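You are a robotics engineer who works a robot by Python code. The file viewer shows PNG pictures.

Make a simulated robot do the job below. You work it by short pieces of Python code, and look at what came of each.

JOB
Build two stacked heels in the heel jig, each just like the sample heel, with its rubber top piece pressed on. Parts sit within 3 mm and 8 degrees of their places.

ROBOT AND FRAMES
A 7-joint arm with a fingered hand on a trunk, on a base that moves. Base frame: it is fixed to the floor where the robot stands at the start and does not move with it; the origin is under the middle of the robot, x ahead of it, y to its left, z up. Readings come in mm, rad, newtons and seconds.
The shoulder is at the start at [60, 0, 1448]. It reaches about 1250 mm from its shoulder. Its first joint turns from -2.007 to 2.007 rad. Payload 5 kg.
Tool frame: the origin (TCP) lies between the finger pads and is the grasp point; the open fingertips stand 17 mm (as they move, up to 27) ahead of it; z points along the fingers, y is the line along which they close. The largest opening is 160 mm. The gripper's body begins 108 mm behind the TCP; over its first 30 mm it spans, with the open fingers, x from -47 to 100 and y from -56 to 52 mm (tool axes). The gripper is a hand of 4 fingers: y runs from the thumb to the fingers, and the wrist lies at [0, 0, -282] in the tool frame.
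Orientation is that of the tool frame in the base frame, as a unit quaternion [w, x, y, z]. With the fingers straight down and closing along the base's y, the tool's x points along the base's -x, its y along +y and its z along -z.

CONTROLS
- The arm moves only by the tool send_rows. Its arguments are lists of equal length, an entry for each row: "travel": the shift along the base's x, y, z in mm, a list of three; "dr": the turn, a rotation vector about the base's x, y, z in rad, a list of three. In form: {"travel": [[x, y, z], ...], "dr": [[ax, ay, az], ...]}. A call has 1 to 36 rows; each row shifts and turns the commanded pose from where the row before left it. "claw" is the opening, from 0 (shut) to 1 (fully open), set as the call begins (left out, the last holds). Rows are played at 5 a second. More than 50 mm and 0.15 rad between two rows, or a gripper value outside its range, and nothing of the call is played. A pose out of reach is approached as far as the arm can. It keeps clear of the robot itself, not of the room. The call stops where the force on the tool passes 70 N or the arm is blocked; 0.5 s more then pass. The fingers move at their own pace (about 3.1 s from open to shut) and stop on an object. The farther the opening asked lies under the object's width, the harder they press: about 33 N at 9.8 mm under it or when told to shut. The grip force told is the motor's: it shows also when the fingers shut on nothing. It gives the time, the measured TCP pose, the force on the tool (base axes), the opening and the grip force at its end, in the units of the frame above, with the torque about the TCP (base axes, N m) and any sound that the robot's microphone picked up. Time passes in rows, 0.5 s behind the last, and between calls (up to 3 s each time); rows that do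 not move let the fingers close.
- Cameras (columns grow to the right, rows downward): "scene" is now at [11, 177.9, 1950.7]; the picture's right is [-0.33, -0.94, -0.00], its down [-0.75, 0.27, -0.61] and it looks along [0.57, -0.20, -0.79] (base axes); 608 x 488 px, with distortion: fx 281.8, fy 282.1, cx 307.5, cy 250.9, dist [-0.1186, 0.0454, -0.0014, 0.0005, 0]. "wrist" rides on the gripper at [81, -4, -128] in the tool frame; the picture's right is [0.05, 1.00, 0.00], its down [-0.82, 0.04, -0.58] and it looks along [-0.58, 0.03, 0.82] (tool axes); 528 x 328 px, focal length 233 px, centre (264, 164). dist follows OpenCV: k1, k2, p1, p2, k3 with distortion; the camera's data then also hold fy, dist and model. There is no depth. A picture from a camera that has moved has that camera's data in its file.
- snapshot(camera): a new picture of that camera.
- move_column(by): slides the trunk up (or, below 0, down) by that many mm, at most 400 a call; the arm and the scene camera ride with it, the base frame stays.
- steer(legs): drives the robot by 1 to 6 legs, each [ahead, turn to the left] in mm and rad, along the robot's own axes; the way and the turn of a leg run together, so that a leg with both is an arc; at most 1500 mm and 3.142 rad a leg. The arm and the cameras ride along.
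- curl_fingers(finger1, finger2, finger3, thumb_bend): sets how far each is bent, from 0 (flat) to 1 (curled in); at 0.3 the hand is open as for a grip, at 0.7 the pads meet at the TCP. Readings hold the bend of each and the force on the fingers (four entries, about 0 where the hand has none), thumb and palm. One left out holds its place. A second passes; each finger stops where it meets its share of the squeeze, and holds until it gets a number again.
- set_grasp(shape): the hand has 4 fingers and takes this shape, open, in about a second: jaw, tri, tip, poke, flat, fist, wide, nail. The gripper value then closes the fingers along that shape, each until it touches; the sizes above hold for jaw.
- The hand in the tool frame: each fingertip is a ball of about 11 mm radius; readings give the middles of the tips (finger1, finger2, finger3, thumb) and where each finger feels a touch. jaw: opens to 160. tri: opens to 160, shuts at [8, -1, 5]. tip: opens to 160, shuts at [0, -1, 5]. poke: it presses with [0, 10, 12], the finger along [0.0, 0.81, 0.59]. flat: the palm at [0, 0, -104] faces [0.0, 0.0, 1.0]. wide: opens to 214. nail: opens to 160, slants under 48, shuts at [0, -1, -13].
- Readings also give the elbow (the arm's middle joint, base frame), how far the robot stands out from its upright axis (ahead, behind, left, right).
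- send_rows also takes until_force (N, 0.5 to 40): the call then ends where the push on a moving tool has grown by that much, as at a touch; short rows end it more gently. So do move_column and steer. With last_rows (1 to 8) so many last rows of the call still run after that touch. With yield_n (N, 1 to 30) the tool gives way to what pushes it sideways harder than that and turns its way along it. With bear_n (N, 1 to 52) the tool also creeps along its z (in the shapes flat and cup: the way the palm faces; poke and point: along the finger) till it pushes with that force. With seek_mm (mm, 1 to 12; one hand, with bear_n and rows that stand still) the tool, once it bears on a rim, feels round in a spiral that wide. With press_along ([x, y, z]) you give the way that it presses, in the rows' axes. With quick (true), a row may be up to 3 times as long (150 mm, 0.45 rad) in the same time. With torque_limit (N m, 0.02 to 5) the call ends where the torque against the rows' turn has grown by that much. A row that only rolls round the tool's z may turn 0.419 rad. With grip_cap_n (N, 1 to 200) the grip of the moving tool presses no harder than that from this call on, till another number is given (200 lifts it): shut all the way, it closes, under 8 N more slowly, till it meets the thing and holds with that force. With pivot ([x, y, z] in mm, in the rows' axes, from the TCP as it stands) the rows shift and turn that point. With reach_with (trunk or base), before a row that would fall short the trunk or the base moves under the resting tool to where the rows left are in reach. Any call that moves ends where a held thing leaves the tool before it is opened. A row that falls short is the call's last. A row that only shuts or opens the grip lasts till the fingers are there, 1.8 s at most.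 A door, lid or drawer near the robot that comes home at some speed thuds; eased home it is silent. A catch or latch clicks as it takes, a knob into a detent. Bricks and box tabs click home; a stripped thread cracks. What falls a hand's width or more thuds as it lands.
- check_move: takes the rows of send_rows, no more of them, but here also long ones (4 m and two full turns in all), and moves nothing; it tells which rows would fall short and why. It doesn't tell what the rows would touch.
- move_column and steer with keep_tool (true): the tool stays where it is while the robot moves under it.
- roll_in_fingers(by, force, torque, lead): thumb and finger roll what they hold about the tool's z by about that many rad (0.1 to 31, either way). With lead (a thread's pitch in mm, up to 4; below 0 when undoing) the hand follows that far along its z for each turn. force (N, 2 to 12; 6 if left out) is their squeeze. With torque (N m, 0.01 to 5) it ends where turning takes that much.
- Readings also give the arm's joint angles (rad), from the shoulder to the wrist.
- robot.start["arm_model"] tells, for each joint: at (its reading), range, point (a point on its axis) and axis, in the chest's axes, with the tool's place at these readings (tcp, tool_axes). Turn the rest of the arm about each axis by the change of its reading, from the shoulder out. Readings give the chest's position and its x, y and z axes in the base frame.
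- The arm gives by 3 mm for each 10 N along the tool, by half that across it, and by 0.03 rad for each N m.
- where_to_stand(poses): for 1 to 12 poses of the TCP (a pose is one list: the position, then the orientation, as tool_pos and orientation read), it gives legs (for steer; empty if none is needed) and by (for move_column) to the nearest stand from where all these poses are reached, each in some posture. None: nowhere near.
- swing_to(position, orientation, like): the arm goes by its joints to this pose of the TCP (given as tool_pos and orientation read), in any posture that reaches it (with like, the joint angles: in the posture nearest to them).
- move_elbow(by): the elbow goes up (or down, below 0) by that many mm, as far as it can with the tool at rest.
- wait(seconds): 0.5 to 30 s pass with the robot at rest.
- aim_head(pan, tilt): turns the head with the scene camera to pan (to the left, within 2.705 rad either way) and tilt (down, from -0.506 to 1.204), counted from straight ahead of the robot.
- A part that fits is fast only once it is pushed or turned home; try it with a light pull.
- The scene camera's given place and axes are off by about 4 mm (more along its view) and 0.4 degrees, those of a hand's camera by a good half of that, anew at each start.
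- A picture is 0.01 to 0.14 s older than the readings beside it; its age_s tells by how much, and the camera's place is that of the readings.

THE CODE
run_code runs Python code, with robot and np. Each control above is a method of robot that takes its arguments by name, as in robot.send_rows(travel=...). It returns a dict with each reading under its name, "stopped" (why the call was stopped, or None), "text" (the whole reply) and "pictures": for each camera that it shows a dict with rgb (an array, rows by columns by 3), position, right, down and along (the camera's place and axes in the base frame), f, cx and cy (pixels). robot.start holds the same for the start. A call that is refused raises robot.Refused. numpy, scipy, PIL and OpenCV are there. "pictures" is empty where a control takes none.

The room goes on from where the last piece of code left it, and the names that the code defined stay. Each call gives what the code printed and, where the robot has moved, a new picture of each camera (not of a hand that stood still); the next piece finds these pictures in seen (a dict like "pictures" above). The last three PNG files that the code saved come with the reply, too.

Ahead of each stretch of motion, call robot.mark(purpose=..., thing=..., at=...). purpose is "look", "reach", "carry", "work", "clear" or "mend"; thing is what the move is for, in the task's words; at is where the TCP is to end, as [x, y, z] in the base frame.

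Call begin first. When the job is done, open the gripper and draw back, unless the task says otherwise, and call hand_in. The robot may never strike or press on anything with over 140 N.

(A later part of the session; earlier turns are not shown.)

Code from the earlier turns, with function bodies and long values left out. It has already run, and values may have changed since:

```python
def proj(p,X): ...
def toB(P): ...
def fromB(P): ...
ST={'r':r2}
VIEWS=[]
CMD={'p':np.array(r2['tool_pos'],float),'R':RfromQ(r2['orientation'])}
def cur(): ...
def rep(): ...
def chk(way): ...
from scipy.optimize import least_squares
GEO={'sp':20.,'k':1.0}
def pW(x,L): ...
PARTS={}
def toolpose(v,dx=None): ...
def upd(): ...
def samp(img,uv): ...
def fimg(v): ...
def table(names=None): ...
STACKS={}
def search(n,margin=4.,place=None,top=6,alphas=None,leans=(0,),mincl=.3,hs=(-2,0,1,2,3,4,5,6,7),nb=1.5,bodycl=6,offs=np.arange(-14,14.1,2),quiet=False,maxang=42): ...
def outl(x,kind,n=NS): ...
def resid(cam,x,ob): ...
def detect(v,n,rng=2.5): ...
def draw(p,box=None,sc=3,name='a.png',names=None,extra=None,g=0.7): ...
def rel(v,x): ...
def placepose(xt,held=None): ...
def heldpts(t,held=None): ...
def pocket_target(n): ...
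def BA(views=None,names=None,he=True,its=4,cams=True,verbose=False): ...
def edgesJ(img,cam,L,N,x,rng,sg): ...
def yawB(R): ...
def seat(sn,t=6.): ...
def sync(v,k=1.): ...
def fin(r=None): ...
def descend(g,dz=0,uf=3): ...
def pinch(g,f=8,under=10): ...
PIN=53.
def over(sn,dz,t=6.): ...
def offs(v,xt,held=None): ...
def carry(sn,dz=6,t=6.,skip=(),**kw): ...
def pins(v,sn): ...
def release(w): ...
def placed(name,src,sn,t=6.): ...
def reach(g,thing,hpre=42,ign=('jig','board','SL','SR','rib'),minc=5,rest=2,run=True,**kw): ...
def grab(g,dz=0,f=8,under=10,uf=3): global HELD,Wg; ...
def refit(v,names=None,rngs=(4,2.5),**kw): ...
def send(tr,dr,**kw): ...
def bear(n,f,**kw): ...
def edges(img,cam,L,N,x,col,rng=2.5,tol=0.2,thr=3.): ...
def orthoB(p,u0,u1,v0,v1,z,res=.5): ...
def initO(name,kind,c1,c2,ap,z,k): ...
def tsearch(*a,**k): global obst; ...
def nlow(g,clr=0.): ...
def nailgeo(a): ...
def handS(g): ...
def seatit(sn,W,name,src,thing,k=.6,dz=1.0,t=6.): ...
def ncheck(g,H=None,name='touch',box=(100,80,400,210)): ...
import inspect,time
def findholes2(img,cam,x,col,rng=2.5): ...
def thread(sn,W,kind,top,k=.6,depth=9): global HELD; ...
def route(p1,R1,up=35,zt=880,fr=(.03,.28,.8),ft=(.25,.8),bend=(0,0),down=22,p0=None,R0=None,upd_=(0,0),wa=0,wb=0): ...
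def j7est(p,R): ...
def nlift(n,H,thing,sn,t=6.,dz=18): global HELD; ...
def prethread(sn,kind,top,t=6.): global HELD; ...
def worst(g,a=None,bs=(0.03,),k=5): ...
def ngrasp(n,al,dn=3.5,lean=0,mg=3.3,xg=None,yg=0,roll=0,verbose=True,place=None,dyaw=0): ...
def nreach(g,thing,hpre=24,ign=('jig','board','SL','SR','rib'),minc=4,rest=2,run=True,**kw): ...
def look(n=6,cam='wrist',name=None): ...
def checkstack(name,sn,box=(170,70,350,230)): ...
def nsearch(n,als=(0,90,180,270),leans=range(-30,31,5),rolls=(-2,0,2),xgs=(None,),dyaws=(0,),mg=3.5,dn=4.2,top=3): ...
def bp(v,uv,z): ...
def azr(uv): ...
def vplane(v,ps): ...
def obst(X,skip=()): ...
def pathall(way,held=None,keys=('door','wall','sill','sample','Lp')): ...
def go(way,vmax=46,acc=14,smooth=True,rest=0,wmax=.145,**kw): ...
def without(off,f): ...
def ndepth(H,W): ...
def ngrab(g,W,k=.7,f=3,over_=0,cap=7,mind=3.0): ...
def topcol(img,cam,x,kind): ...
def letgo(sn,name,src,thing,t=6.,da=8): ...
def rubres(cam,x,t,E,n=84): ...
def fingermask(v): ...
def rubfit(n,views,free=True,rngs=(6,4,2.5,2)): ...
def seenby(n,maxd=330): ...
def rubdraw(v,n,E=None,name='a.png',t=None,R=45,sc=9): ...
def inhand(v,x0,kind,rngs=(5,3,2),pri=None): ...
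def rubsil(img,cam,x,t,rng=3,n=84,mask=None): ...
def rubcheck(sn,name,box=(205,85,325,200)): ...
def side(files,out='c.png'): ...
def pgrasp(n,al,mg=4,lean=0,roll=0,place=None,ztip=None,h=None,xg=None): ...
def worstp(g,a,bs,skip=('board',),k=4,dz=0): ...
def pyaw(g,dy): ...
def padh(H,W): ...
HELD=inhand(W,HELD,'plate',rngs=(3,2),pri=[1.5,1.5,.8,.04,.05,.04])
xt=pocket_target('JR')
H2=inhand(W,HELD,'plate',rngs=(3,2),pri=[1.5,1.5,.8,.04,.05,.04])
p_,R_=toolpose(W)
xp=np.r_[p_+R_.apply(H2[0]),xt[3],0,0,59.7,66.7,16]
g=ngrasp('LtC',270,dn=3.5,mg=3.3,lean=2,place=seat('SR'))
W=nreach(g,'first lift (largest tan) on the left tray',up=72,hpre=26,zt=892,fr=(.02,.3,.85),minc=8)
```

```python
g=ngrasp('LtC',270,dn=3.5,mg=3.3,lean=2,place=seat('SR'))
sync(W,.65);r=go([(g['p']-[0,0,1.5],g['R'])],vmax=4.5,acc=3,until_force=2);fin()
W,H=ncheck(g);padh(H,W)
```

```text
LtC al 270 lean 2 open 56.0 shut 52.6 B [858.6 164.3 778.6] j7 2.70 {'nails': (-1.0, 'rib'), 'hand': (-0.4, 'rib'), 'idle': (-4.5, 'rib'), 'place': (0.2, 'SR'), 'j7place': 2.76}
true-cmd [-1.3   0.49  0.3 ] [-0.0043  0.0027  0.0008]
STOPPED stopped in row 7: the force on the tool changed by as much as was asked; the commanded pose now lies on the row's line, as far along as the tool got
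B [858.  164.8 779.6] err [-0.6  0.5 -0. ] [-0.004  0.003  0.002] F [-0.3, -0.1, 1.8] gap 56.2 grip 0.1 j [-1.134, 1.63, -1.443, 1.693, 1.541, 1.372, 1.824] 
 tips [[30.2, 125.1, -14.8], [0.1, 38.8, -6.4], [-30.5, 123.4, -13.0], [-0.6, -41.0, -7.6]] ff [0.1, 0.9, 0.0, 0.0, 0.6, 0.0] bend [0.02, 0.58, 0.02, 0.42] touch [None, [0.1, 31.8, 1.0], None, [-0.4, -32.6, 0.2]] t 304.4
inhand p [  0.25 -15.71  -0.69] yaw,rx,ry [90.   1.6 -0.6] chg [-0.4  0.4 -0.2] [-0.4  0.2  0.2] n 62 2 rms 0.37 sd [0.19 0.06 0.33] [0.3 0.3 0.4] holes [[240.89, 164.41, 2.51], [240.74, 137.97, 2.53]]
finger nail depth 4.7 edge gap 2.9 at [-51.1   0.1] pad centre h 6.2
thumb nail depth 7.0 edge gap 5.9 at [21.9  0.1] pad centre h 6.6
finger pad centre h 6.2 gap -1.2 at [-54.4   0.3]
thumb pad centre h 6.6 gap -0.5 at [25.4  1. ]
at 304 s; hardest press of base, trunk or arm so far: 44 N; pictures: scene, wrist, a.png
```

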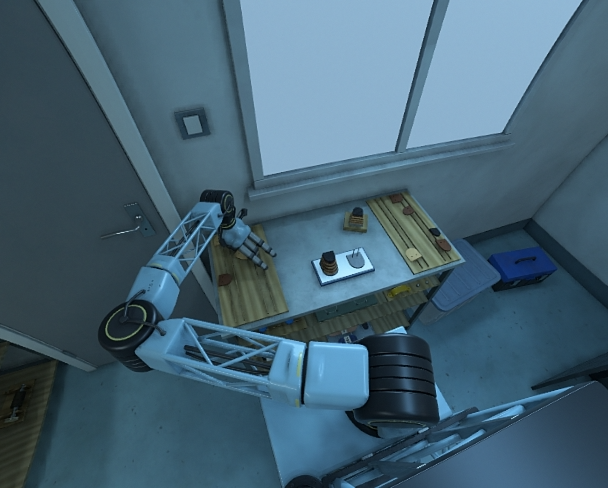

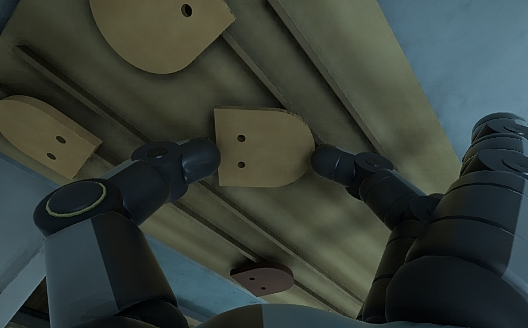

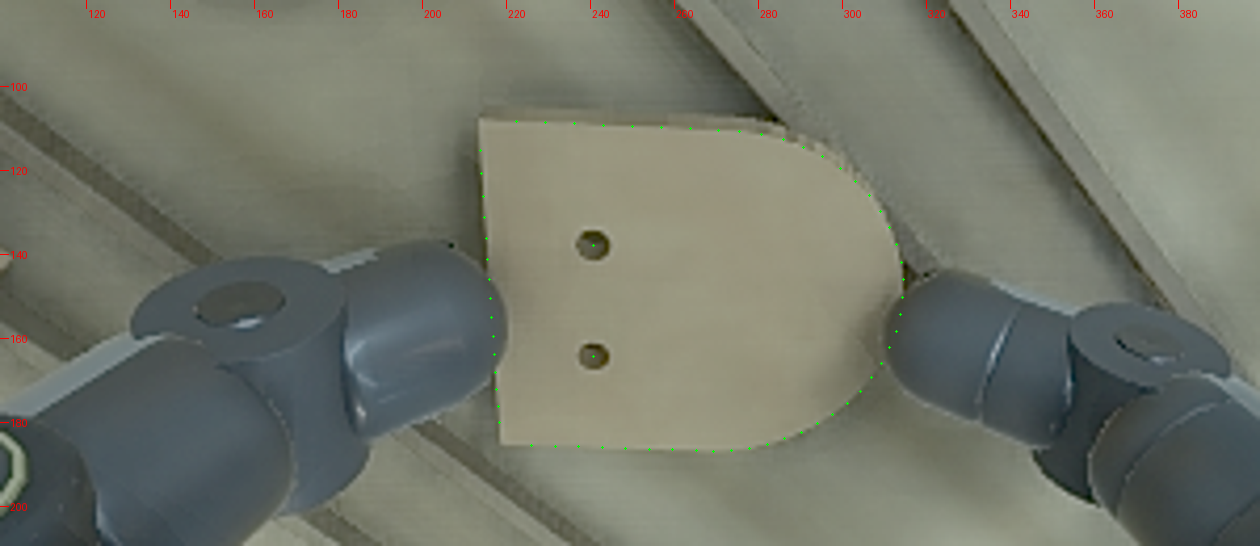

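```python
r=bear(8,1.5,claw=44/160,grip_cap_n=8)
W,H=ncheck(g,H,name='grip');padh(H,W)
```

```text
B [859.2 164.3 780.3] err [ 0.6 -0.   0. ] [-0.004  0.003  0.002] F [0.3, -0.8, 2.5] gap 53.7 grip 8.2 j [-1.134, 1.628, -1.443, 1.693, 1.539, 1.372, 1.824] 
 tips [[30.0, 97.6, 3.6], [0.1, 35.8, -6.8], [-29.9, 107.3, -1.0], [-0.2, -38.0, -10.0]] ff [0.0, 6.8, 0.1, 0.0, 7.0, 0.0] bend [0.25, 0.6, 0.16, 0.44] touch [None, [3.2, 30.9, 2.4], None, [1.0, -32.3, 4.1]] t 306.1
 stopped None
inhand p [  0.58 -16.22  -0.  ] yaw,rx,ry [89.9  2.  -0.2] chg [ 0.3 -0.5  0.7] [ 0.4  0.4 -0.1] n 56 2 rms 0.39 sd [0.22 0.07 0.38] [0.3 0.4 0.5] holes [[240.19, 163.4, 2.5], [240.09, 136.9, 2.49]]
finger nail depth 3.7 edge gap -0.3 at [-47.9   0.3] pad centre h 7.0
thumb nail depth 3.4 edge gap 0.6 at [16.6  0.5] pad centre h 9.9
finger pad centre h 7.0 gap -2.1 at [-52.    0.6]
thumb pad centre h 9.9 gap -0.5 at [21.8  1.2]
at 306 s; hardest press of base, trunk or arm so far: 44 N; pictures: scene, wrist, a.png
```

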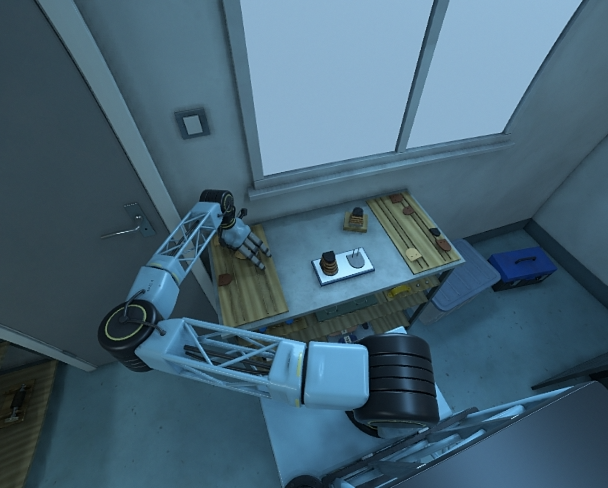

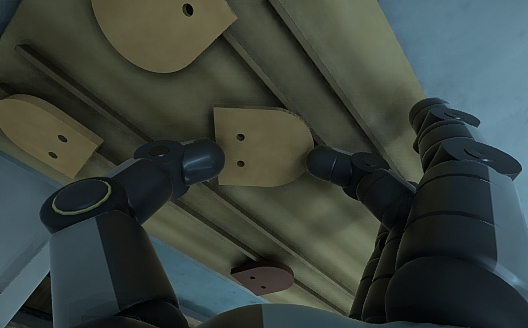

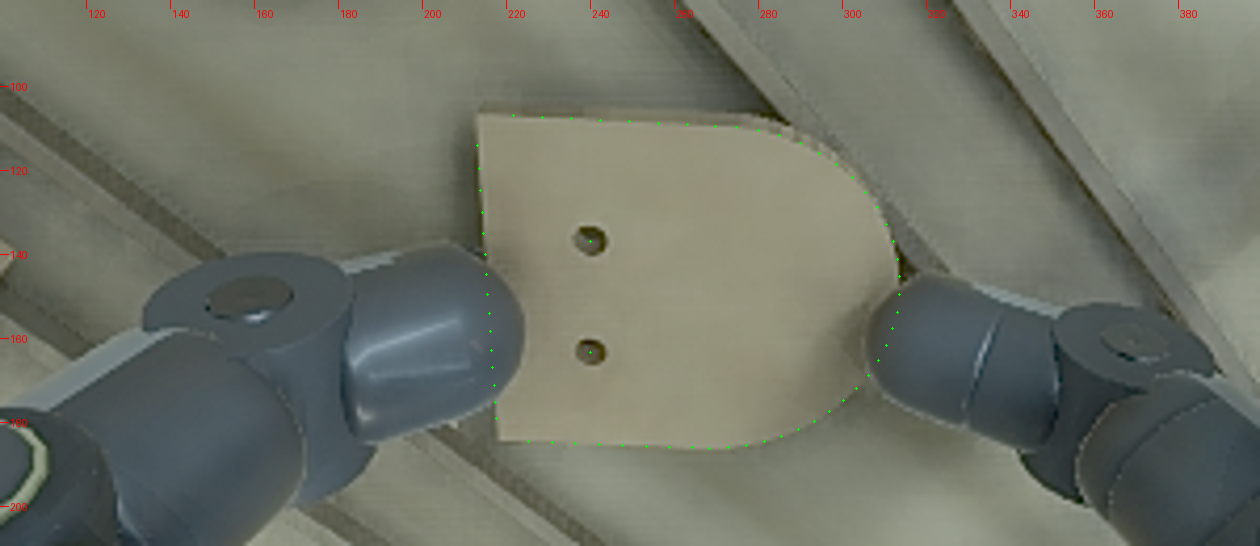

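```python
W=nlift('LtC',H,"first lift (tan) to the right heel",'SR')
way,pc=carry('SR',dz=7,up=45,zt=888);chk(way);pathall(way,keys=('door','sample','SL','sill'))
```

```text
B [859.  165.7 798. ] err [ 0.4  1.4 -0.3] [-0.004  0.003  0.002] F [-0.5, 0.2, 1.1] gap 53.1 grip 8.2 j [-1.134, 1.604, -1.454, 1.698, 1.515, 1.379, 1.82] 
 tips [[29.7, 95.3, 5.3], [0.1, 35.8, -6.8], [-30.4, 98.3, 1.8], [-0.2, -38.0, -10.0]] ff [0.1, 6.1, 0.1, 0.0, 6.4, 0.0] bend [0.27, 0.6, 0.24, 0.44] touch [None, [4.8, 31.1, 2.8], None, [0.3, -32.7, 4.4]] t 307.5
inhand p [  0.62 -16.21  -0.12] yaw,rx,ry [90.   2.3 -0.5] chg [ 0.   0.  -0.1] [ 0.3 -0.3  0.1] n 56 2 rms 1.28 sd [0.26 0.09 0.46] [0.3 0.4 0.6] holes [[240.12, 163.42, 2.49], [239.96, 137.01, 2.53]]
finger nail depth 3.5 edge gap -0.5 at [-47.7   0.5] pad centre h 7.1
thumb nail depth 3.5 edge gap 0.3 at [16.2  0.5] pad centre h 9.6
roll 2.7 (j5+j7 now 3.33) -> 2.76 turn -45 res [5. 1. 0.]
[('rib', (12.5, 0.0)), ('SR', (15.0, 1.0)), ('board', (16.8, 0.0)), ('LtB', (31.2, 0.0))] 14
every row is in reach
fingertips at the last pose, as now bent (base frame): [[627.0, -103.0, 848.0], [677.0, -60.0, 858.0], [610.0, -45.0, 847.0], [749.0, -42.0, 860.0]]
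{'door': (93.8, 0.0), 'sample': (106.3, 0.98), 'SL': (38.4, 0.58), 'sill': (36.5, 0.0)}
at 308 s; hardest press of base, trunk or arm so far: 44 N; pictures: scene, wrist, a.png
```

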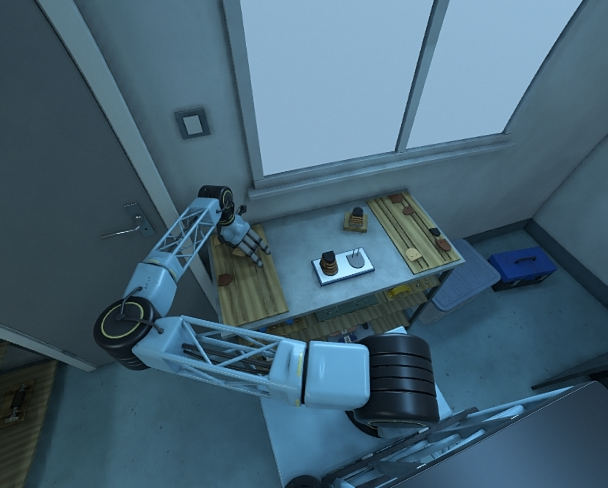

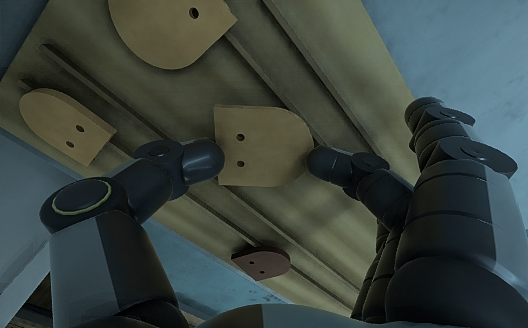

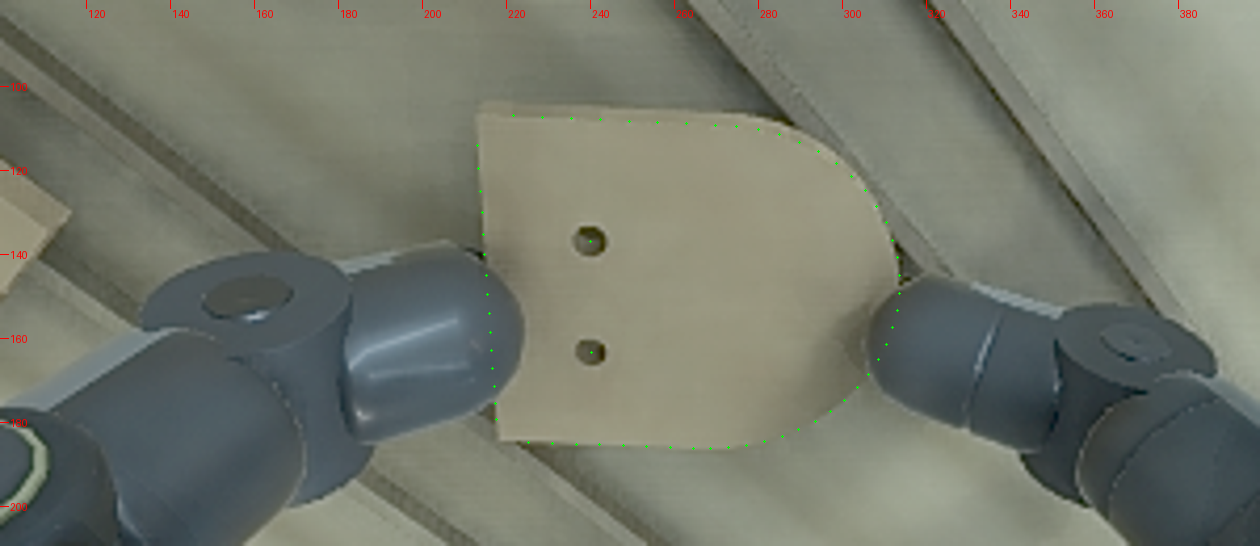

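```python
def prethread(sn,kind,top,t=6.):
    global HELD
    W=look(8,name='thr');upd();HELD=inhand(W,HELD,kind,rngs=(3,2),pri=[1.5,1.5,.8,.04,.05,.04]);refit(W,names=['J','JR' if sn=='SL' else 'JL']+[n for n in top if n=='PR'],rngs=(4,2));offs(W,over(sn,0,t));sync(W,0)
    draw(W,(120,0,400,220),4.2,'a.png',g=.6,extra=[W['held'],pins(W,sn)],names=['J']+top);return W
HELD=H
r=go(way,vmax=38,acc=10,rest=2);fin()
W=prethread('SR','tan',['PR']);table(['PR'])
```

```text
B [ 674.5 -236.2  850. ] err [ 0.4 -1.  -0.8] [0.001 0.002 0.002] F [0.0, 0.4, -0.4] gap 53.1 grip 8.0 j [-0.62, 1.511, -1.487, 2.175, 1.557, 1.431, 1.611] 
 tips [[29.7, 95.3, 5.3], [0.1, 35.8, -6.8], [-29.5, 95.7, 2.8], [-0.2, -38.0, -10.0]] ff [0.0, 5.9, 0.0, 0.0, 5.9, 0.0] bend [0.27, 0.6, 0.25, 0.44] touch [None, [3.2, 30.8, 4.0], None, [1.8, -32.3, 3.9]] t 311.5
inhand p [  0.52 -16.47   0.28] yaw,rx,ry [90.1  2.   0. ] chg [-0.1 -0.3  0.3] [0.  0.2 0.2] n 61 2 rms 0.63 sd [0.24 0.07 0.42] [0.4 0.4 0.4] holes [[239.92, 163.2, 2.48], [239.72, 136.73, 2.53]]
{'J': (57, 0, 0.28), 'PR': (38, 0, 0.84)} HE [ 1.5339 -1.4642 -1.651   0.0004  0.002   0.0012 -0.0808]
part vs target [ 0.73 -0.26  6.13] rot(part axes) [-0.26  0.65  0.23]
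true-cmd [ 0.46 -0.38 -0.43] [-0.0005  0.0019  0.0022]
PR   [ 690.2 -236.6  784.8] yaw -2.0 tilt rx,ry [-0.  0.] wld [59.7 66.7 16. ] sd [0.26 0.1 ] [0.2 0.2]
at 312 s; hardest press of base, trunk or arm so far: 44 N; pictures: scene, wrist, a.png
```

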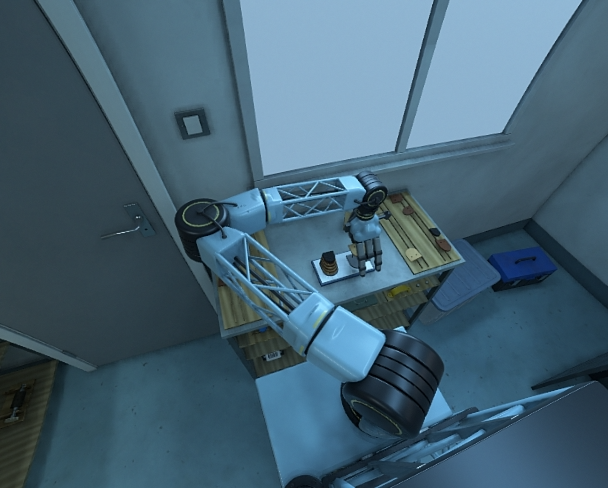

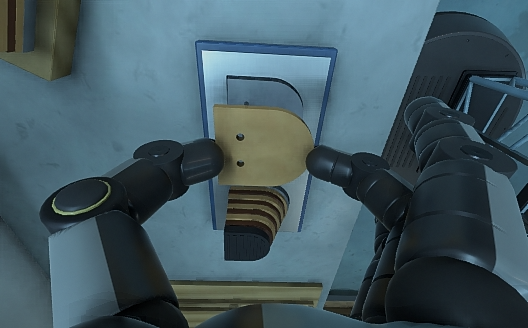

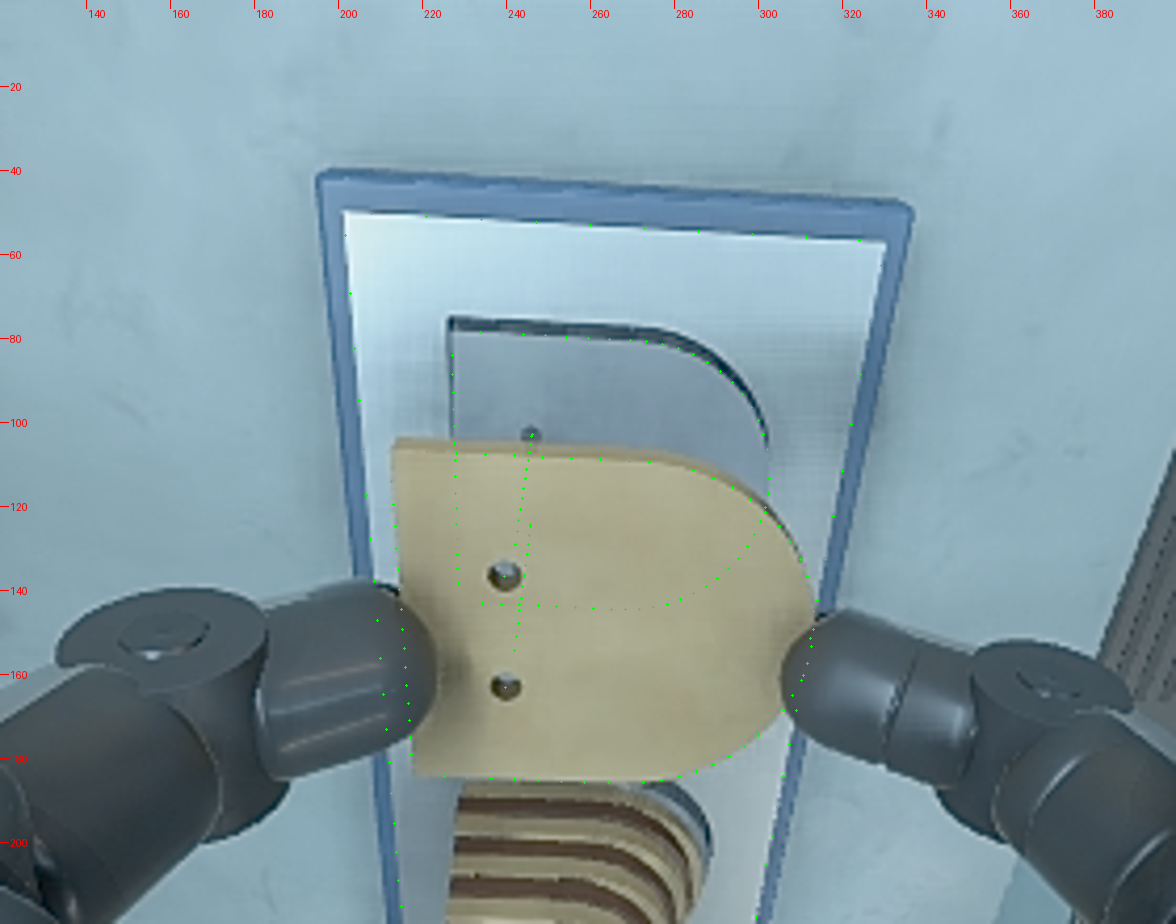

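```python
STACKS['SR'][0][:4]=(STACKS['SR'][0][:4]+2*PARTS['PR']['x'][:4])/3
robot.mark(purpose="carry",thing="first lift (tan) onto the pins of the right heel",at=placepose(seat('SR'))[0].tolist())
W=thread('SR',W,'tan',['PR'],k=.6)
```

```text
true-cmd [ 0.46 -0.38 -0.43] [-0.0005  0.0019  0.0022]
B [ 674.8 -234.7  834.1] err [ 1.1  0.7 -1. ] [ 0.004 -0.001 -0.002] F [-0.5, -0.1, 0.3] gap 53.1 grip 8.0 j [-0.614, 1.517, -1.454, 2.176, 1.592, 1.41, 1.609] 
 tips [[29.7, 95.3, 5.3], [0.1, 35.8, -6.8], [-29.5, 95.7, 2.8], [-0.2, -38.0, -10.0]] ff [0.1, 5.9, 0.1, 0.0, 5.8, 0.1] bend [0.27, 0.6, 0.25, 0.44] touch [None, [4.3, 31.5, 4.3], None, [2.5, -33.2, 4.2]] t 313.3
stopped None
inhand p [  0.63 -16.44   0.05] yaw,rx,ry [89.9  1.8 -0.3] chg [ 0.1  0.  -0.2] [-0.3 -0.3 -0.2] n 61 2 rms 0.58 sd [0.25 0.07 0.46] [0.4 0.4 0.5] holes [[239.82, 163.66, 2.89], [239.92, 137.18, 2.73]]
{'J': (58, 0, 0.24)} HE [ 1.533  -1.4642 -1.651   0.0004  0.002   0.0012 -0.0801]
part vs target [  1.46   0.51 -10.13] rot(part axes) [ 0.11 -0.02 -0.01]
true-cmd [ 1.46  0.51 -1.14] [ 0.002   0.0001 -0.0001]
at 313 s; hardest press of base, trunk or arm so far: 44 N; pictures: scene, wrist, a.png
```

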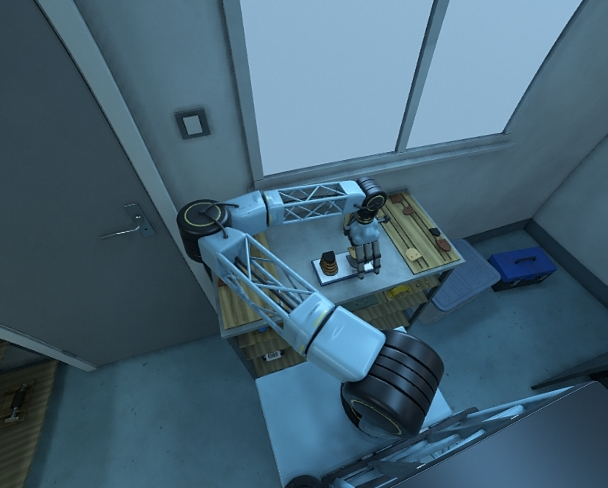

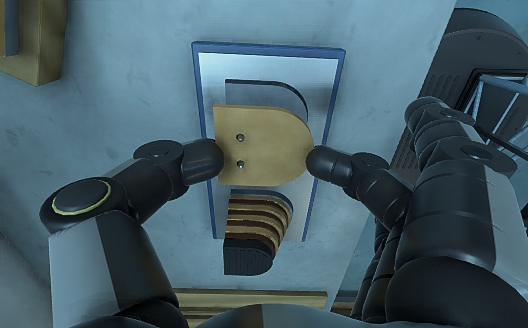

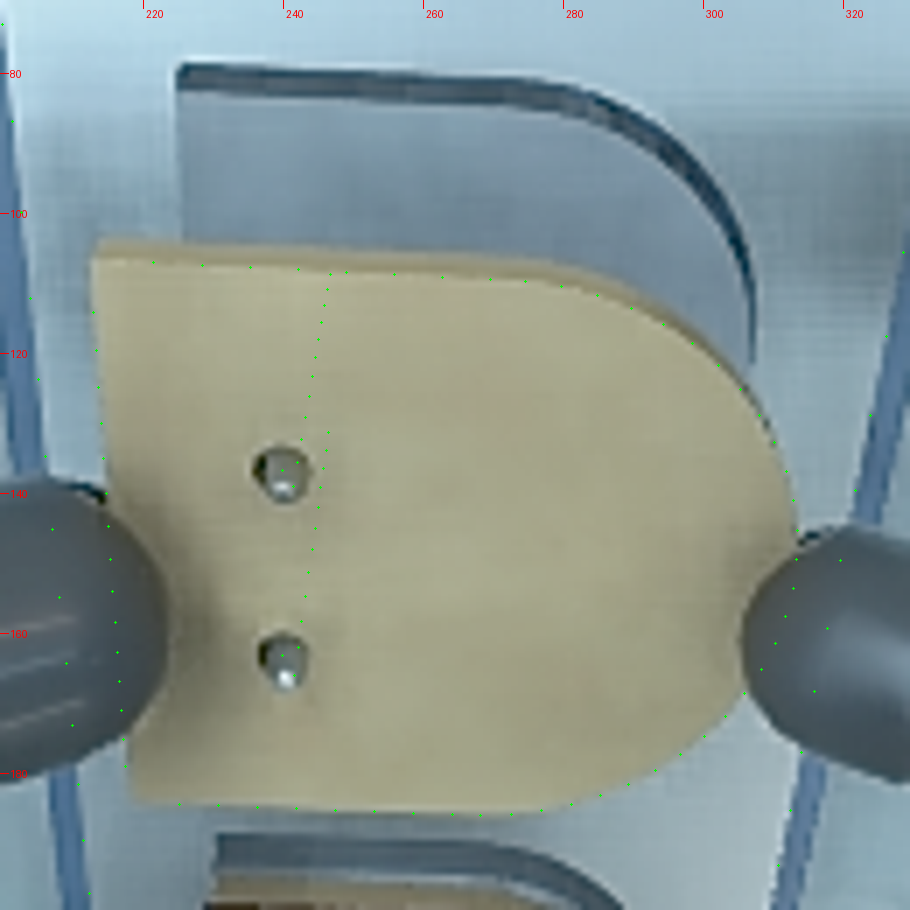

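```python
for v in VIEWS:v.get('obs',{}).pop('PR',None)
refit(W,names=['J','PR'],rngs=(3,2));table(['PR'])
STACKS['SR'][0][:3]+=fromB([.8,0,0])
def seatit(sn,W,name,src,thing,k=.6,dz=1.0,t=6.,da=8):
    sync(W,k)
    ps,pRr=placepose(seat(sn,t))
    r=go([(ps+[0,0,dz],pRr)],vmax=5,acc=2.5,until_force=3);fin();ab=toB(cur()[0]-ps);print('above seat',ab.round(1))
    if ab[2]>3.5:print('NOT DOWN');return W
    return letgo(sn,name,src,thing,t,da)
def letgo(sn,name,src,thing,t=6.,da=8):
    robot.mark(purpose="clear",thing=thing,at=(CMD['p']+[0,0,60]).tolist())
    g0=ST['r']['finger_gap'];a=g0+da;rise=max(0,nailgeo(a)[2][1]-nailgeo(g0)[2][1])*.8
    r=send([[0,0,rise*.4],[0,0,rise*.6],[0,0,0]],np.zeros((3,3)),claw=a/160)
    rep();fin();placed(name,src,sn,t);W=checkstack(name,sn);STACKS[sn][1]+=t;return W
W=seatit('SR',W,'R1','LtC','first lift on the right heel',k=.7,da=7)
```

```text
{'J': (58, 0, 0.24), 'PR': (28, 0, 0.36)} HE [ 1.5333 -1.4615 -1.6515  0.0004  0.002   0.0012 -0.0881]
PR   [ 691.  -236.4  784.7] yaw -1.6 tilt rx,ry [-0. -0.] wld [59.7 66.7 16. ] sd [0.29 0.1 ] [0.2 0.2]
true-cmd [ 1.47  0.51 -1.13] [ 0.002   0.0002 -0.0001]
B [ 673.3 -235.9  792.3] err [-1.3 -0.6  0.2] [ 0.003 -0.002 -0.002] F [0.4, 0.5, -0.3] gap 53.4 grip 8.0 j [-0.607, 1.566, -1.388, 2.168, 1.669, 1.384, 1.604] 
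 tips [[29.7, 95.3, 5.3], [0.1, 35.8, -6.8], [-29.5, 95.7, 2.8], [-0.2, -38.0, -10.0]] ff [0.0, 6.1, 0.0, 0.1, 6.1, 0.0] bend [0.27, 0.6, 0.25, 0.44] touch [None, [4.0, 32.4, 4.1], None, [3.8, -32.2, 2.6]] t 315.7
above seat [-1.3 -0.6  1.2]
B [ 672.8 -234.9  797.7] err [-1.7  0.5  0.8] [ 0.003 -0.002 -0.002] F [-0.6, -1.1, 0.4] gap 58.0 grip 0.1 j [-0.609, 1.557, -1.395, 2.169, 1.658, 1.386, 1.604] 
 tips [[30.2, 115.0, -7.0], [-0.4, 39.7, -2.4], [-29.9, 112.8, -5.1], [0.7, -41.1, -5.1]] ff [0.0, 0.0, 0.0, 0.0, 0.0, 0.0] bend [0.1, 0.57, 0.1, 0.46] touch None t 316.8
{'J': (61, 0, 0.24)} HE [ 1.5318 -1.4641 -1.6515  0.0004  0.002   0.0012 -0.0884]
true-cmd [-0.39  0.45  1.03] [ 0.002  -0.0006 -0.0008]
seat holes at [[240.2, 157.3], [240.0, 131.4]]
at 317 s; hardest press of base, trunk or arm so far: 44 N; pictures: scene, wrist, a.png
```

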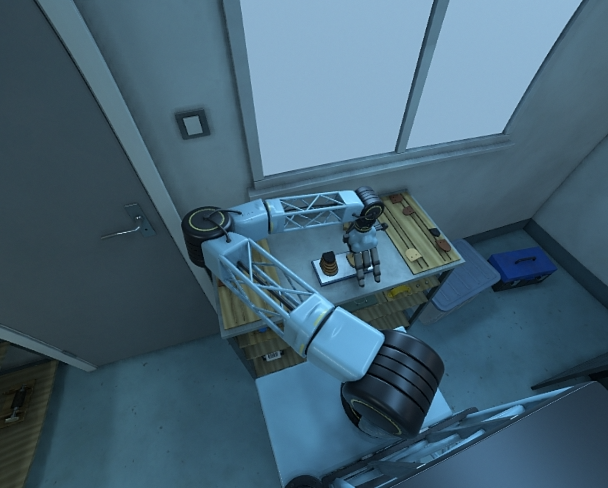

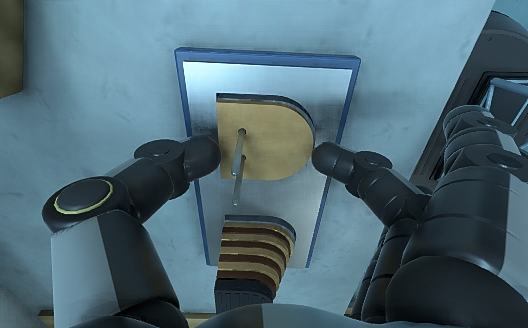

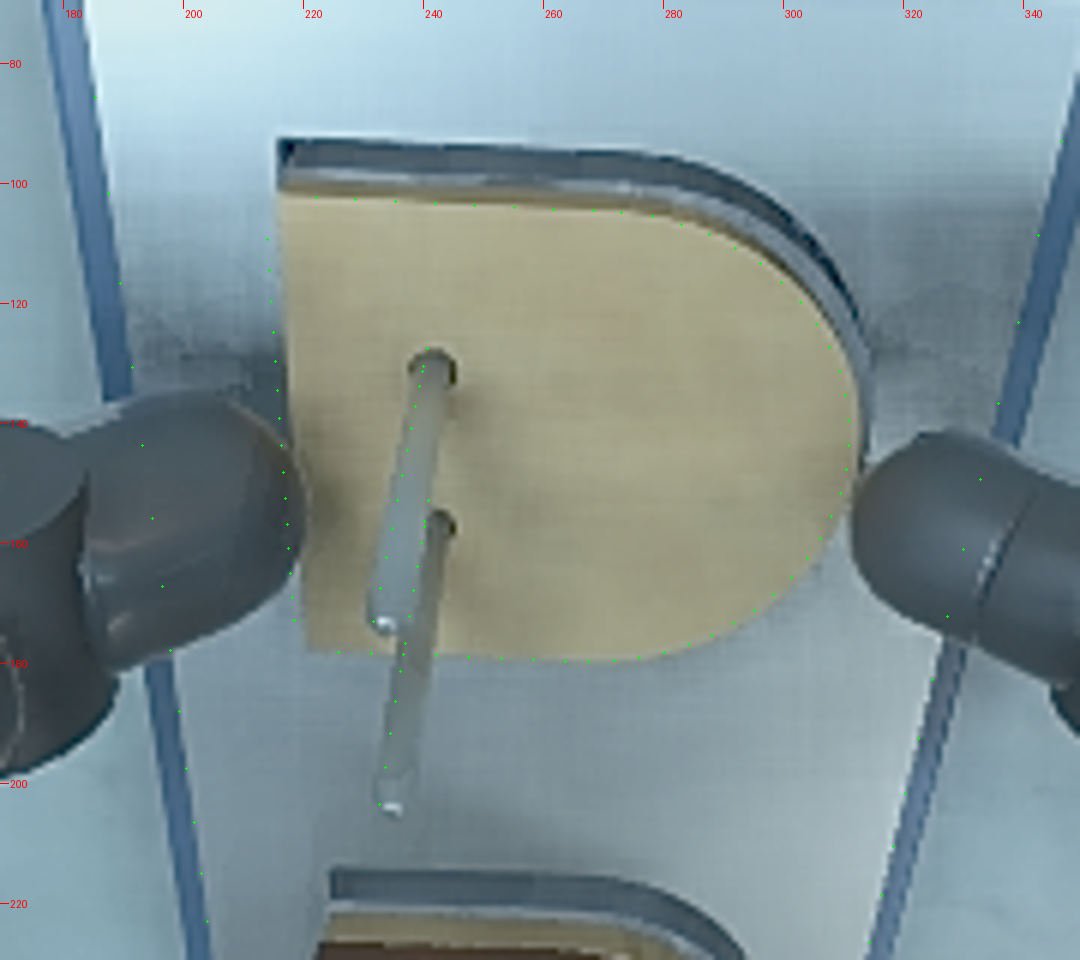

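```python
def fitpins(W,sn,uvs=None,k=1.,R=4):
    x=STACKS[sn][0].copy();T=np.array([[0,-10,PIN],[0,10,PIN]]);pred=proj(W['cam'],pW(x,T));img=fimg(W)
    if uvs is None:
        uvs=[]
        for q in pred:
            gx=np.arange(-R,R+.01,.25);G=q+np.stack(np.meshgrid(gx,gx),-1);I=samp(img,G)[...,2];w=np.clip(I-(I.max()*.6+np.median(I)*.4),0,None);uvs.append((G*w[...,None]).sum((0,1))/w.sum())
    uvs=np.array(uvs,float)
    if np.linalg.norm(uvs[::-1]-pred)<np.linalg.norm(uvs-pred):uvs=uvs[::-1]
    f=lambda y:np.r_[(proj(W['cam'],pW(np.r_[x[:2]+y[:2],x[2],x[3]+y[2],x[4:]],T))-uvs).ravel()/.3,y[2]/.008]
    s=least_squares(f,np.zeros(3),x_scale=[1,1,.02]);x[:2]+=k*s.x[:2];x[3]+=k*s.x[2];STACKS[sn][0]=x
    print('pins seen',uvs.round(1).tolist(),'pred',pred.round(1).tolist(),'shift',toB(np.r_[s.x[:2],0]).round(2),np.degrees(s.x[2]).round(2),'res',s.fun.round(1),'->',toB(x[:3]).round(2))
fitpins(W,'SR',[(233.7,173.7),(235,204)])
table(['Rb3','Rr','Rt1']);nsearch('Rb3',top=2,leans=range(-20,21,5),dn=3.8,mg=3.3)
```

```text
pins seen [[233.7, 173.7], [235.0, 204.0]] pred [[231.8, 173.2], [232.8, 203.5]] shift [-1.04  0.31  0.  ] 0.26 res [ 0.5  0.  -0.6 -0.   0.6] -> [ 689.96 -236.15  784.81]
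Rb3  [ 636.6 -618.5  781.4] yaw -0.4 tilt rx,ry [11.5 -0.1] wld [55.6 61.7 16. ] sd [0.21 0.09] [0.1 0.1]
Rr   [ 700.  -627.1  781.4] yaw -2.1 tilt rx,ry [11.4  0.7] wld [41.  43.5 16. ] sd [0.27 0.17] [0.2 0.2]
Rt1  [ 618.2 -464.   782. ] yaw -176.8 tilt rx,ry [14.1 -1.3] wld [49.5 53.9 16. ] sd [0.19 0.07] [0.1 0.1]
Rb3 (-1.3, 0, 0, -2, None, 0, {'nails': (-1.7, 'board'), 'hand': (-2.0, 'board'), 'idle': (1.2, 'board')}, (42.6, 'Rr'), 0.59, 9)
Rb3 (-1.36, 0, -5, -2, None, 0, {'nails': (-2.0, 'board'), 'hand': (-2.0, 'board'), 'idle': (1.1, 'board')}, (41.9, 'Rr'), 0.6, 11)
Rb3 (-1.9, 90, -20, -2, None, 0, {'nails': (1.2, 'board'), 'hand': (-0.7, 'rib'), 'idle': (-5.4, 'board')}, (-1.2, 'Rr'), -0.92, 9)
Rb3 (-3.34, 90, -15, -2, None, 0, {'nails': (1.5, 'rib'), 'hand': (-0.1, 'rib'), 'idle': (-5.2, 'rib')}, (-2.7, 'Rr'), -0.94, 4)
Rb3 (-0.7, 180, 0, 2, None, 0, {'nails': (-1.2, 'board'), 'hand': (-1.4, 'board'), 'idle': (0.4, 'board')}, (11.3, 'Rt1'), -2.55, 10)
Rb3 (-0.96, 180, 5, 2, None, 0, {'nails': (-1.6, 'board'), 'hand': (-1.4, 'board'), 'idle': (0.4, 'board')}, (13.0, 'Rt1'), -2.54, 11)
Rb3 (-0.46, 270, 5, 2, None, 0, {'nails': (0.3, 'rib'), 'hand': (-1.1, 'Rr'), 'idle': (0.6, 'Rr')}, (0.6, 'Rr'), 2.16, 7)
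Rb3 (-0.5, 270, 0, 2, None, 0, {'nails': (0.1, 'rib'), 'hand': (-1.2, 'Rr'), 'idle': (0.2, 'board')}, (0.5, 'Rr'), 2.14, 12)
at 317 s; hardest press of base, trunk or arm so far: 44 N; pictures: none, as the robot has not moved
```

```python
g=ngrasp('Rb3',0,dn=3.6,mg=3.3,lean=0,roll=-1,place=seat('SR'));worst(g,k=5)
W=nreach(g,'second lift (largest brown) on the right tray',up=62,hpre=26,zt=872,fr=(.02,.3,.85),minc=8)
```

```text
Rb3 al 0 lean 0 open 51.6 shut 47.0 B [ 624.4 -617.3  775.6] j7 0.59 {'nails': (-2.0, 'board'), 'hand': (-2.4, 'board'), 'idle': (0.8, 'board'), 'place': (-5.7, 'SL'), 'j7place': 1.18}
    (-2.4, 'board', 6, [0.0, 36.0, -9.0, 10.0], [624.0, -655.0, 778.0])
    (-2.0, 'board', 0, [0.0, 31.0, 1.0, 1.0], [624.0, -648.0, 769.0])
    (-1.9, 'board', 3, [-5.0, 32.0, 1.0, 1.0], [619.0, -649.0, 769.0])
    (5.0, 'rib', 4, [6.0, -32.0, 0.0, 1.0], [631.0, -586.0, 781.0])
    (5.1, 'rib', 15, [0.0, -38.0, -12.0, 12.0], [625.0, -582.0, 794.0])
roll 2.77 (j5+j7 now 3.26) -> 0.59 turn 92 res [  4. -10.   0.]
[('SR', (1.2, 0.0)), ('jig', (9.7, 0.0)), ('Rb3', (12.6, 1.0)), ('board', (17.3, 1.0))] 16
every row is in reach
B [ 625.5 -618.3  802.2] err [ 1.1 -1.   0.6] [-0.005  0.001 -0.003] F [-0.1, 0.0, 0.8] gap 50.8 grip 0.0 j [0.307, 1.534, -1.382, 1.436, 1.482, 1.566, -0.155] 
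 tips [[29.7, 123.9, -14.4], [0.6, 36.2, -8.8], [-30.4, 124.6, -15.0], [-0.2, -37.7, -11.0]] ff [0.0, 0.0, 0.0, 0.0, 0.0, 0.0] bend [0.02, 0.6, 0.01, 0.46] touch None t 320.7
{'Rt1': (84, 2, 0.38), 'Rb3': (84, 2, 0.55)} HE [ 1.5511 -1.4506 -1.6515  0.0005  0.002   0.0013 -0.0797]
Rb3  [ 636.6 -618.5  781.4] yaw -0.4 tilt rx,ry [11.5 -0.2] wld [55.6 61.7 16. ] sd [0.21 0.08] [0.1 0.1]
moved [-0.1  0.  -0. ]
true-cmd [ 2.45 -0.41  0.94] [-0.0038  0.0032 -0.0038]
at 321 s; hardest press of base, trunk or arm so far: 44 N; pictures: scene, wrist, a.png
```

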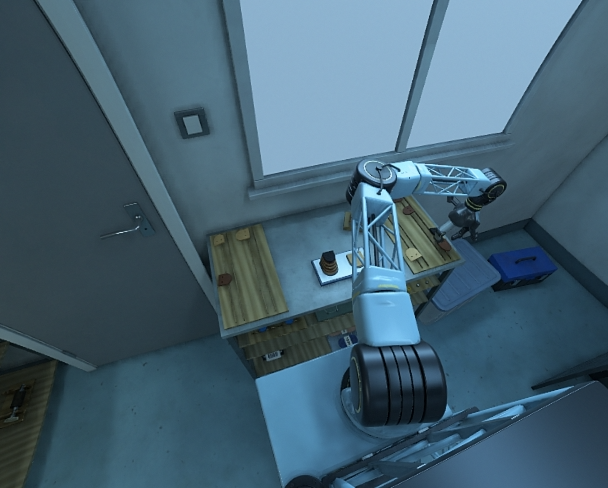

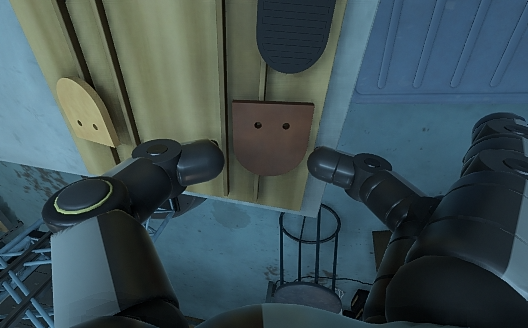

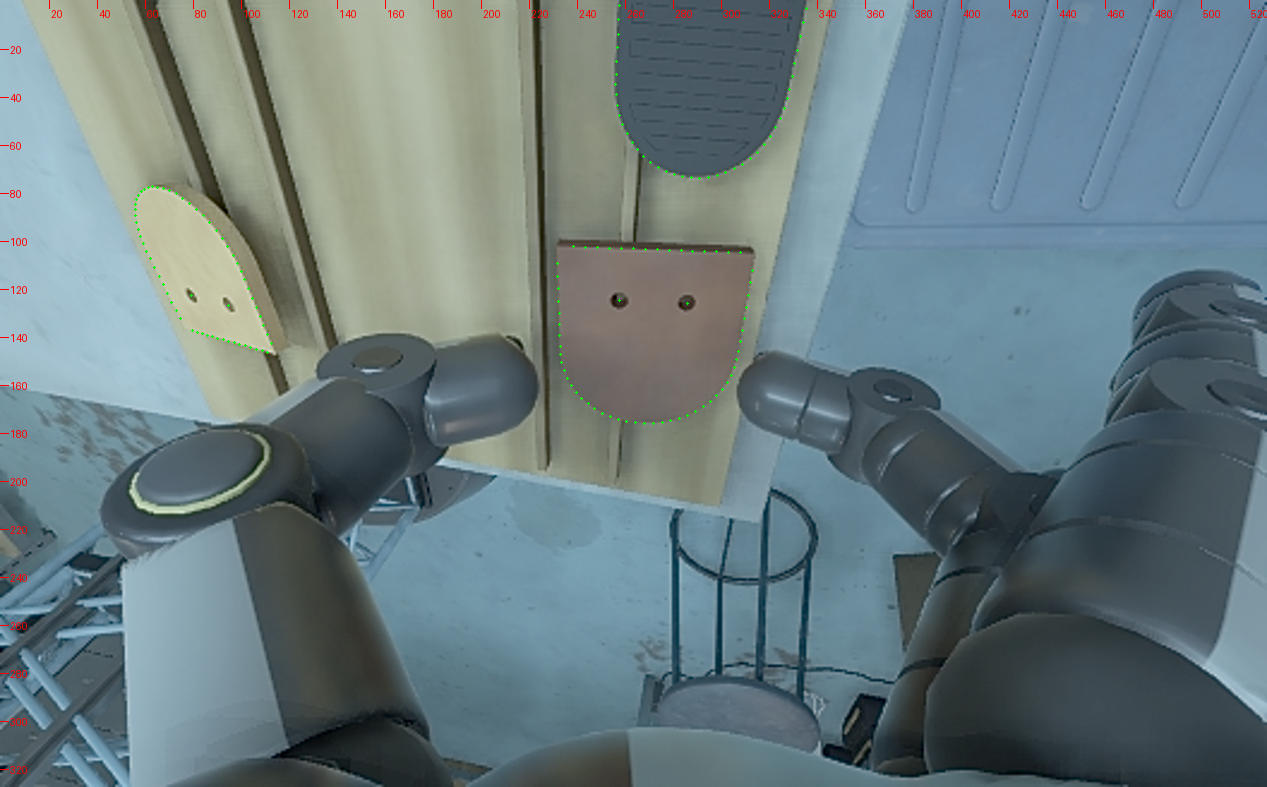

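```python
g=ngrasp('Rb3',0,dn=3.6,mg=3.3,lean=0,roll=-1,place=seat('SR'))
sync(W,.65);r=go([(g['p']-[0,0,.5],g['R'])],vmax=4.5,acc=3,until_force=2);fin()
W,H=ncheck(g);padh(H,W)
```

```text
Rb3 al 0 lean 0 open 51.6 shut 47.0 B [ 624.4 -617.2  775.6] j7 0.59 {'nails': (-2.1, 'board'), 'hand': (-2.4, 'board'), 'idle': (0.7, 'board'), 'place': (-5.7, 'SL'), 'j7place': 1.18}
true-cmd [ 2.45 -0.41  0.94] [-0.0038  0.0032 -0.0038]
STOPPED stopped in row 7: the force on the tool changed by as much as was asked; the commanded pose now lies on the row's line, as far along as the tool got
B [ 623.4 -616.7  776.8] err [-1.   0.5  0.1] [ 0.001 -0.001  0.003] F [0.3, 0.9, -0.2] gap 51.0 grip 0.0 j [0.314, 1.55, -1.358, 1.431, 1.492, 1.545, -0.164] 
 tips [[29.7, 123.9, -14.4], [0.6, 36.2, -8.8], [-30.4, 124.6, -15.0], [-0.2, -37.7, -11.0]] ff [0.1, 0.1, 0.0, 0.1, 0.0, 0.0] bend [0.02, 0.6, 0.01, 0.46] touch None t 322.8
inhand p [11.77  0.64 -4.15] yaw,rx,ry [-0.1  0.9 -0.3] chg [-1.5 -0.2 -0. ] [-0.2 -0.3 -0. ] n 71 2 rms 0.66 sd [0.18 0.07 0.32] [0.2 0.4 0.3] holes [[250.67, 139.24, 2.51], [283.01, 140.5, 2.51]]
finger nail depth 4.9 edge gap 2.5 at [-11.7 -30.3] pad centre h 5.3
thumb nail depth 6.0 edge gap 3.2 at [-11.9  31. ] pad centre h 6.3
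finger pad centre h 5.3 gap -0.7 at [-11.1 -35.5]
thumb pad centre h 6.3 gap 0.3 at [-12.   38.4]
at 323 s; hardest press of base, trunk or arm so far: 44 N; pictures: scene, wrist, a.png
```

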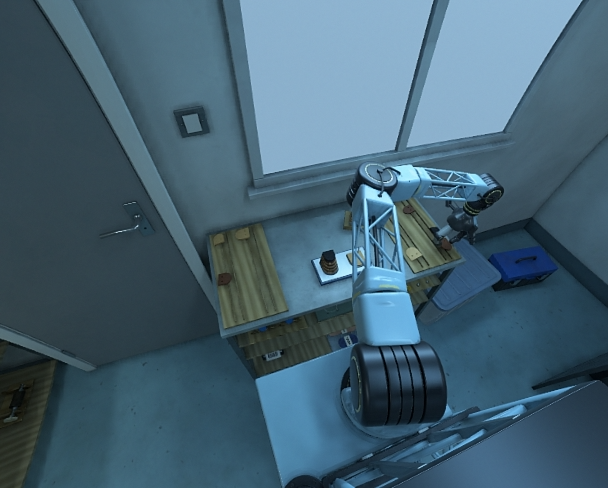

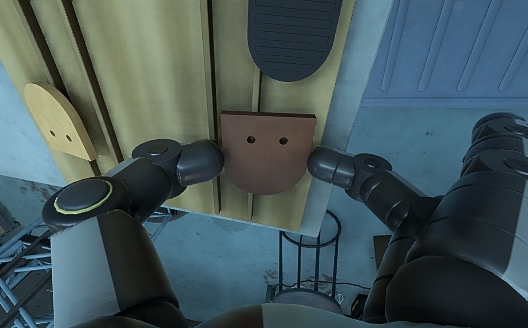

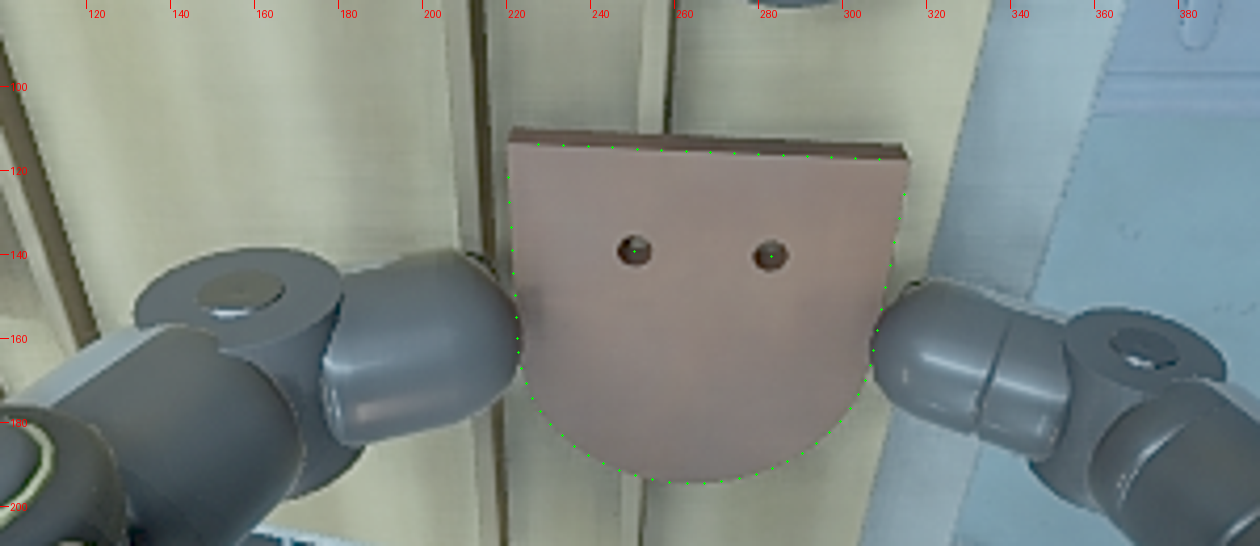

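```python
r=bear(7,2.5,claw=g['ask']/160,grip_cap_n=7)
W,H=ncheck(g,H,name='grip');padh(H,W)
if W['nd'][:,0].min()>2.2 and W['nd'][:,1].max()<1.6:
    W=nlift('Rb3',H,"second lift (brown) to the right heel",'SR')
    way,pc=carry('SR',dz=7,up=45,zt=880);chk(way);pathall(way,keys=('door','sample','SL','sill'))
```

```text
B [ 621.5 -617.2  777.6] err [-2.9  0.   0. ] [ 0.001 -0.001  0.003] F [-0.1, -1.9, 1.4] gap 47.2 grip 6.4 j [0.314, 1.55, -1.356, 1.433, 1.492, 1.541, -0.166] 
 tips [[30.4, 94.0, 5.8], [0.1, 33.3, -12.0], [-29.5, 95.1, 4.0], [0.5, -35.6, -12.7]] ff [0.1, 7.0, 0.0, 0.0, 6.0, 0.0] bend [0.27, 0.63, 0.26, 0.46] touch [None, [3.5, 28.0, -2.1], None, [0.6, -28.5, -2.3]] t 325.0
 stopped None
inhand p [12.56  0.35 -4.44] yaw,rx,ry [-0.1  1.2 -0. ] chg [ 0.8 -0.3 -0.3] [0.3 0.3 0. ] n 66 2 rms 0.62 sd [0.19 0.07 0.35] [0.2 0.4 0.3] holes [[250.27, 138.34, 2.55], [282.73, 139.54, 2.53]]
finger nail depth 1.4 edge gap -1.0 at [-12.5 -26.8] pad centre h 8.3
thumb nail depth 3.5 edge gap -0.2 at [-12.6  27.6] pad centre h 7.5
finger pad centre h 8.3 gap -0.4 at [-12.4 -32.8]
thumb pad centre h 7.5 gap -0.8 at [-12.1  36.1]
at 325 s; hardest press of base, trunk or arm so far: 44 N; pictures: scene, wrist, a.png
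```

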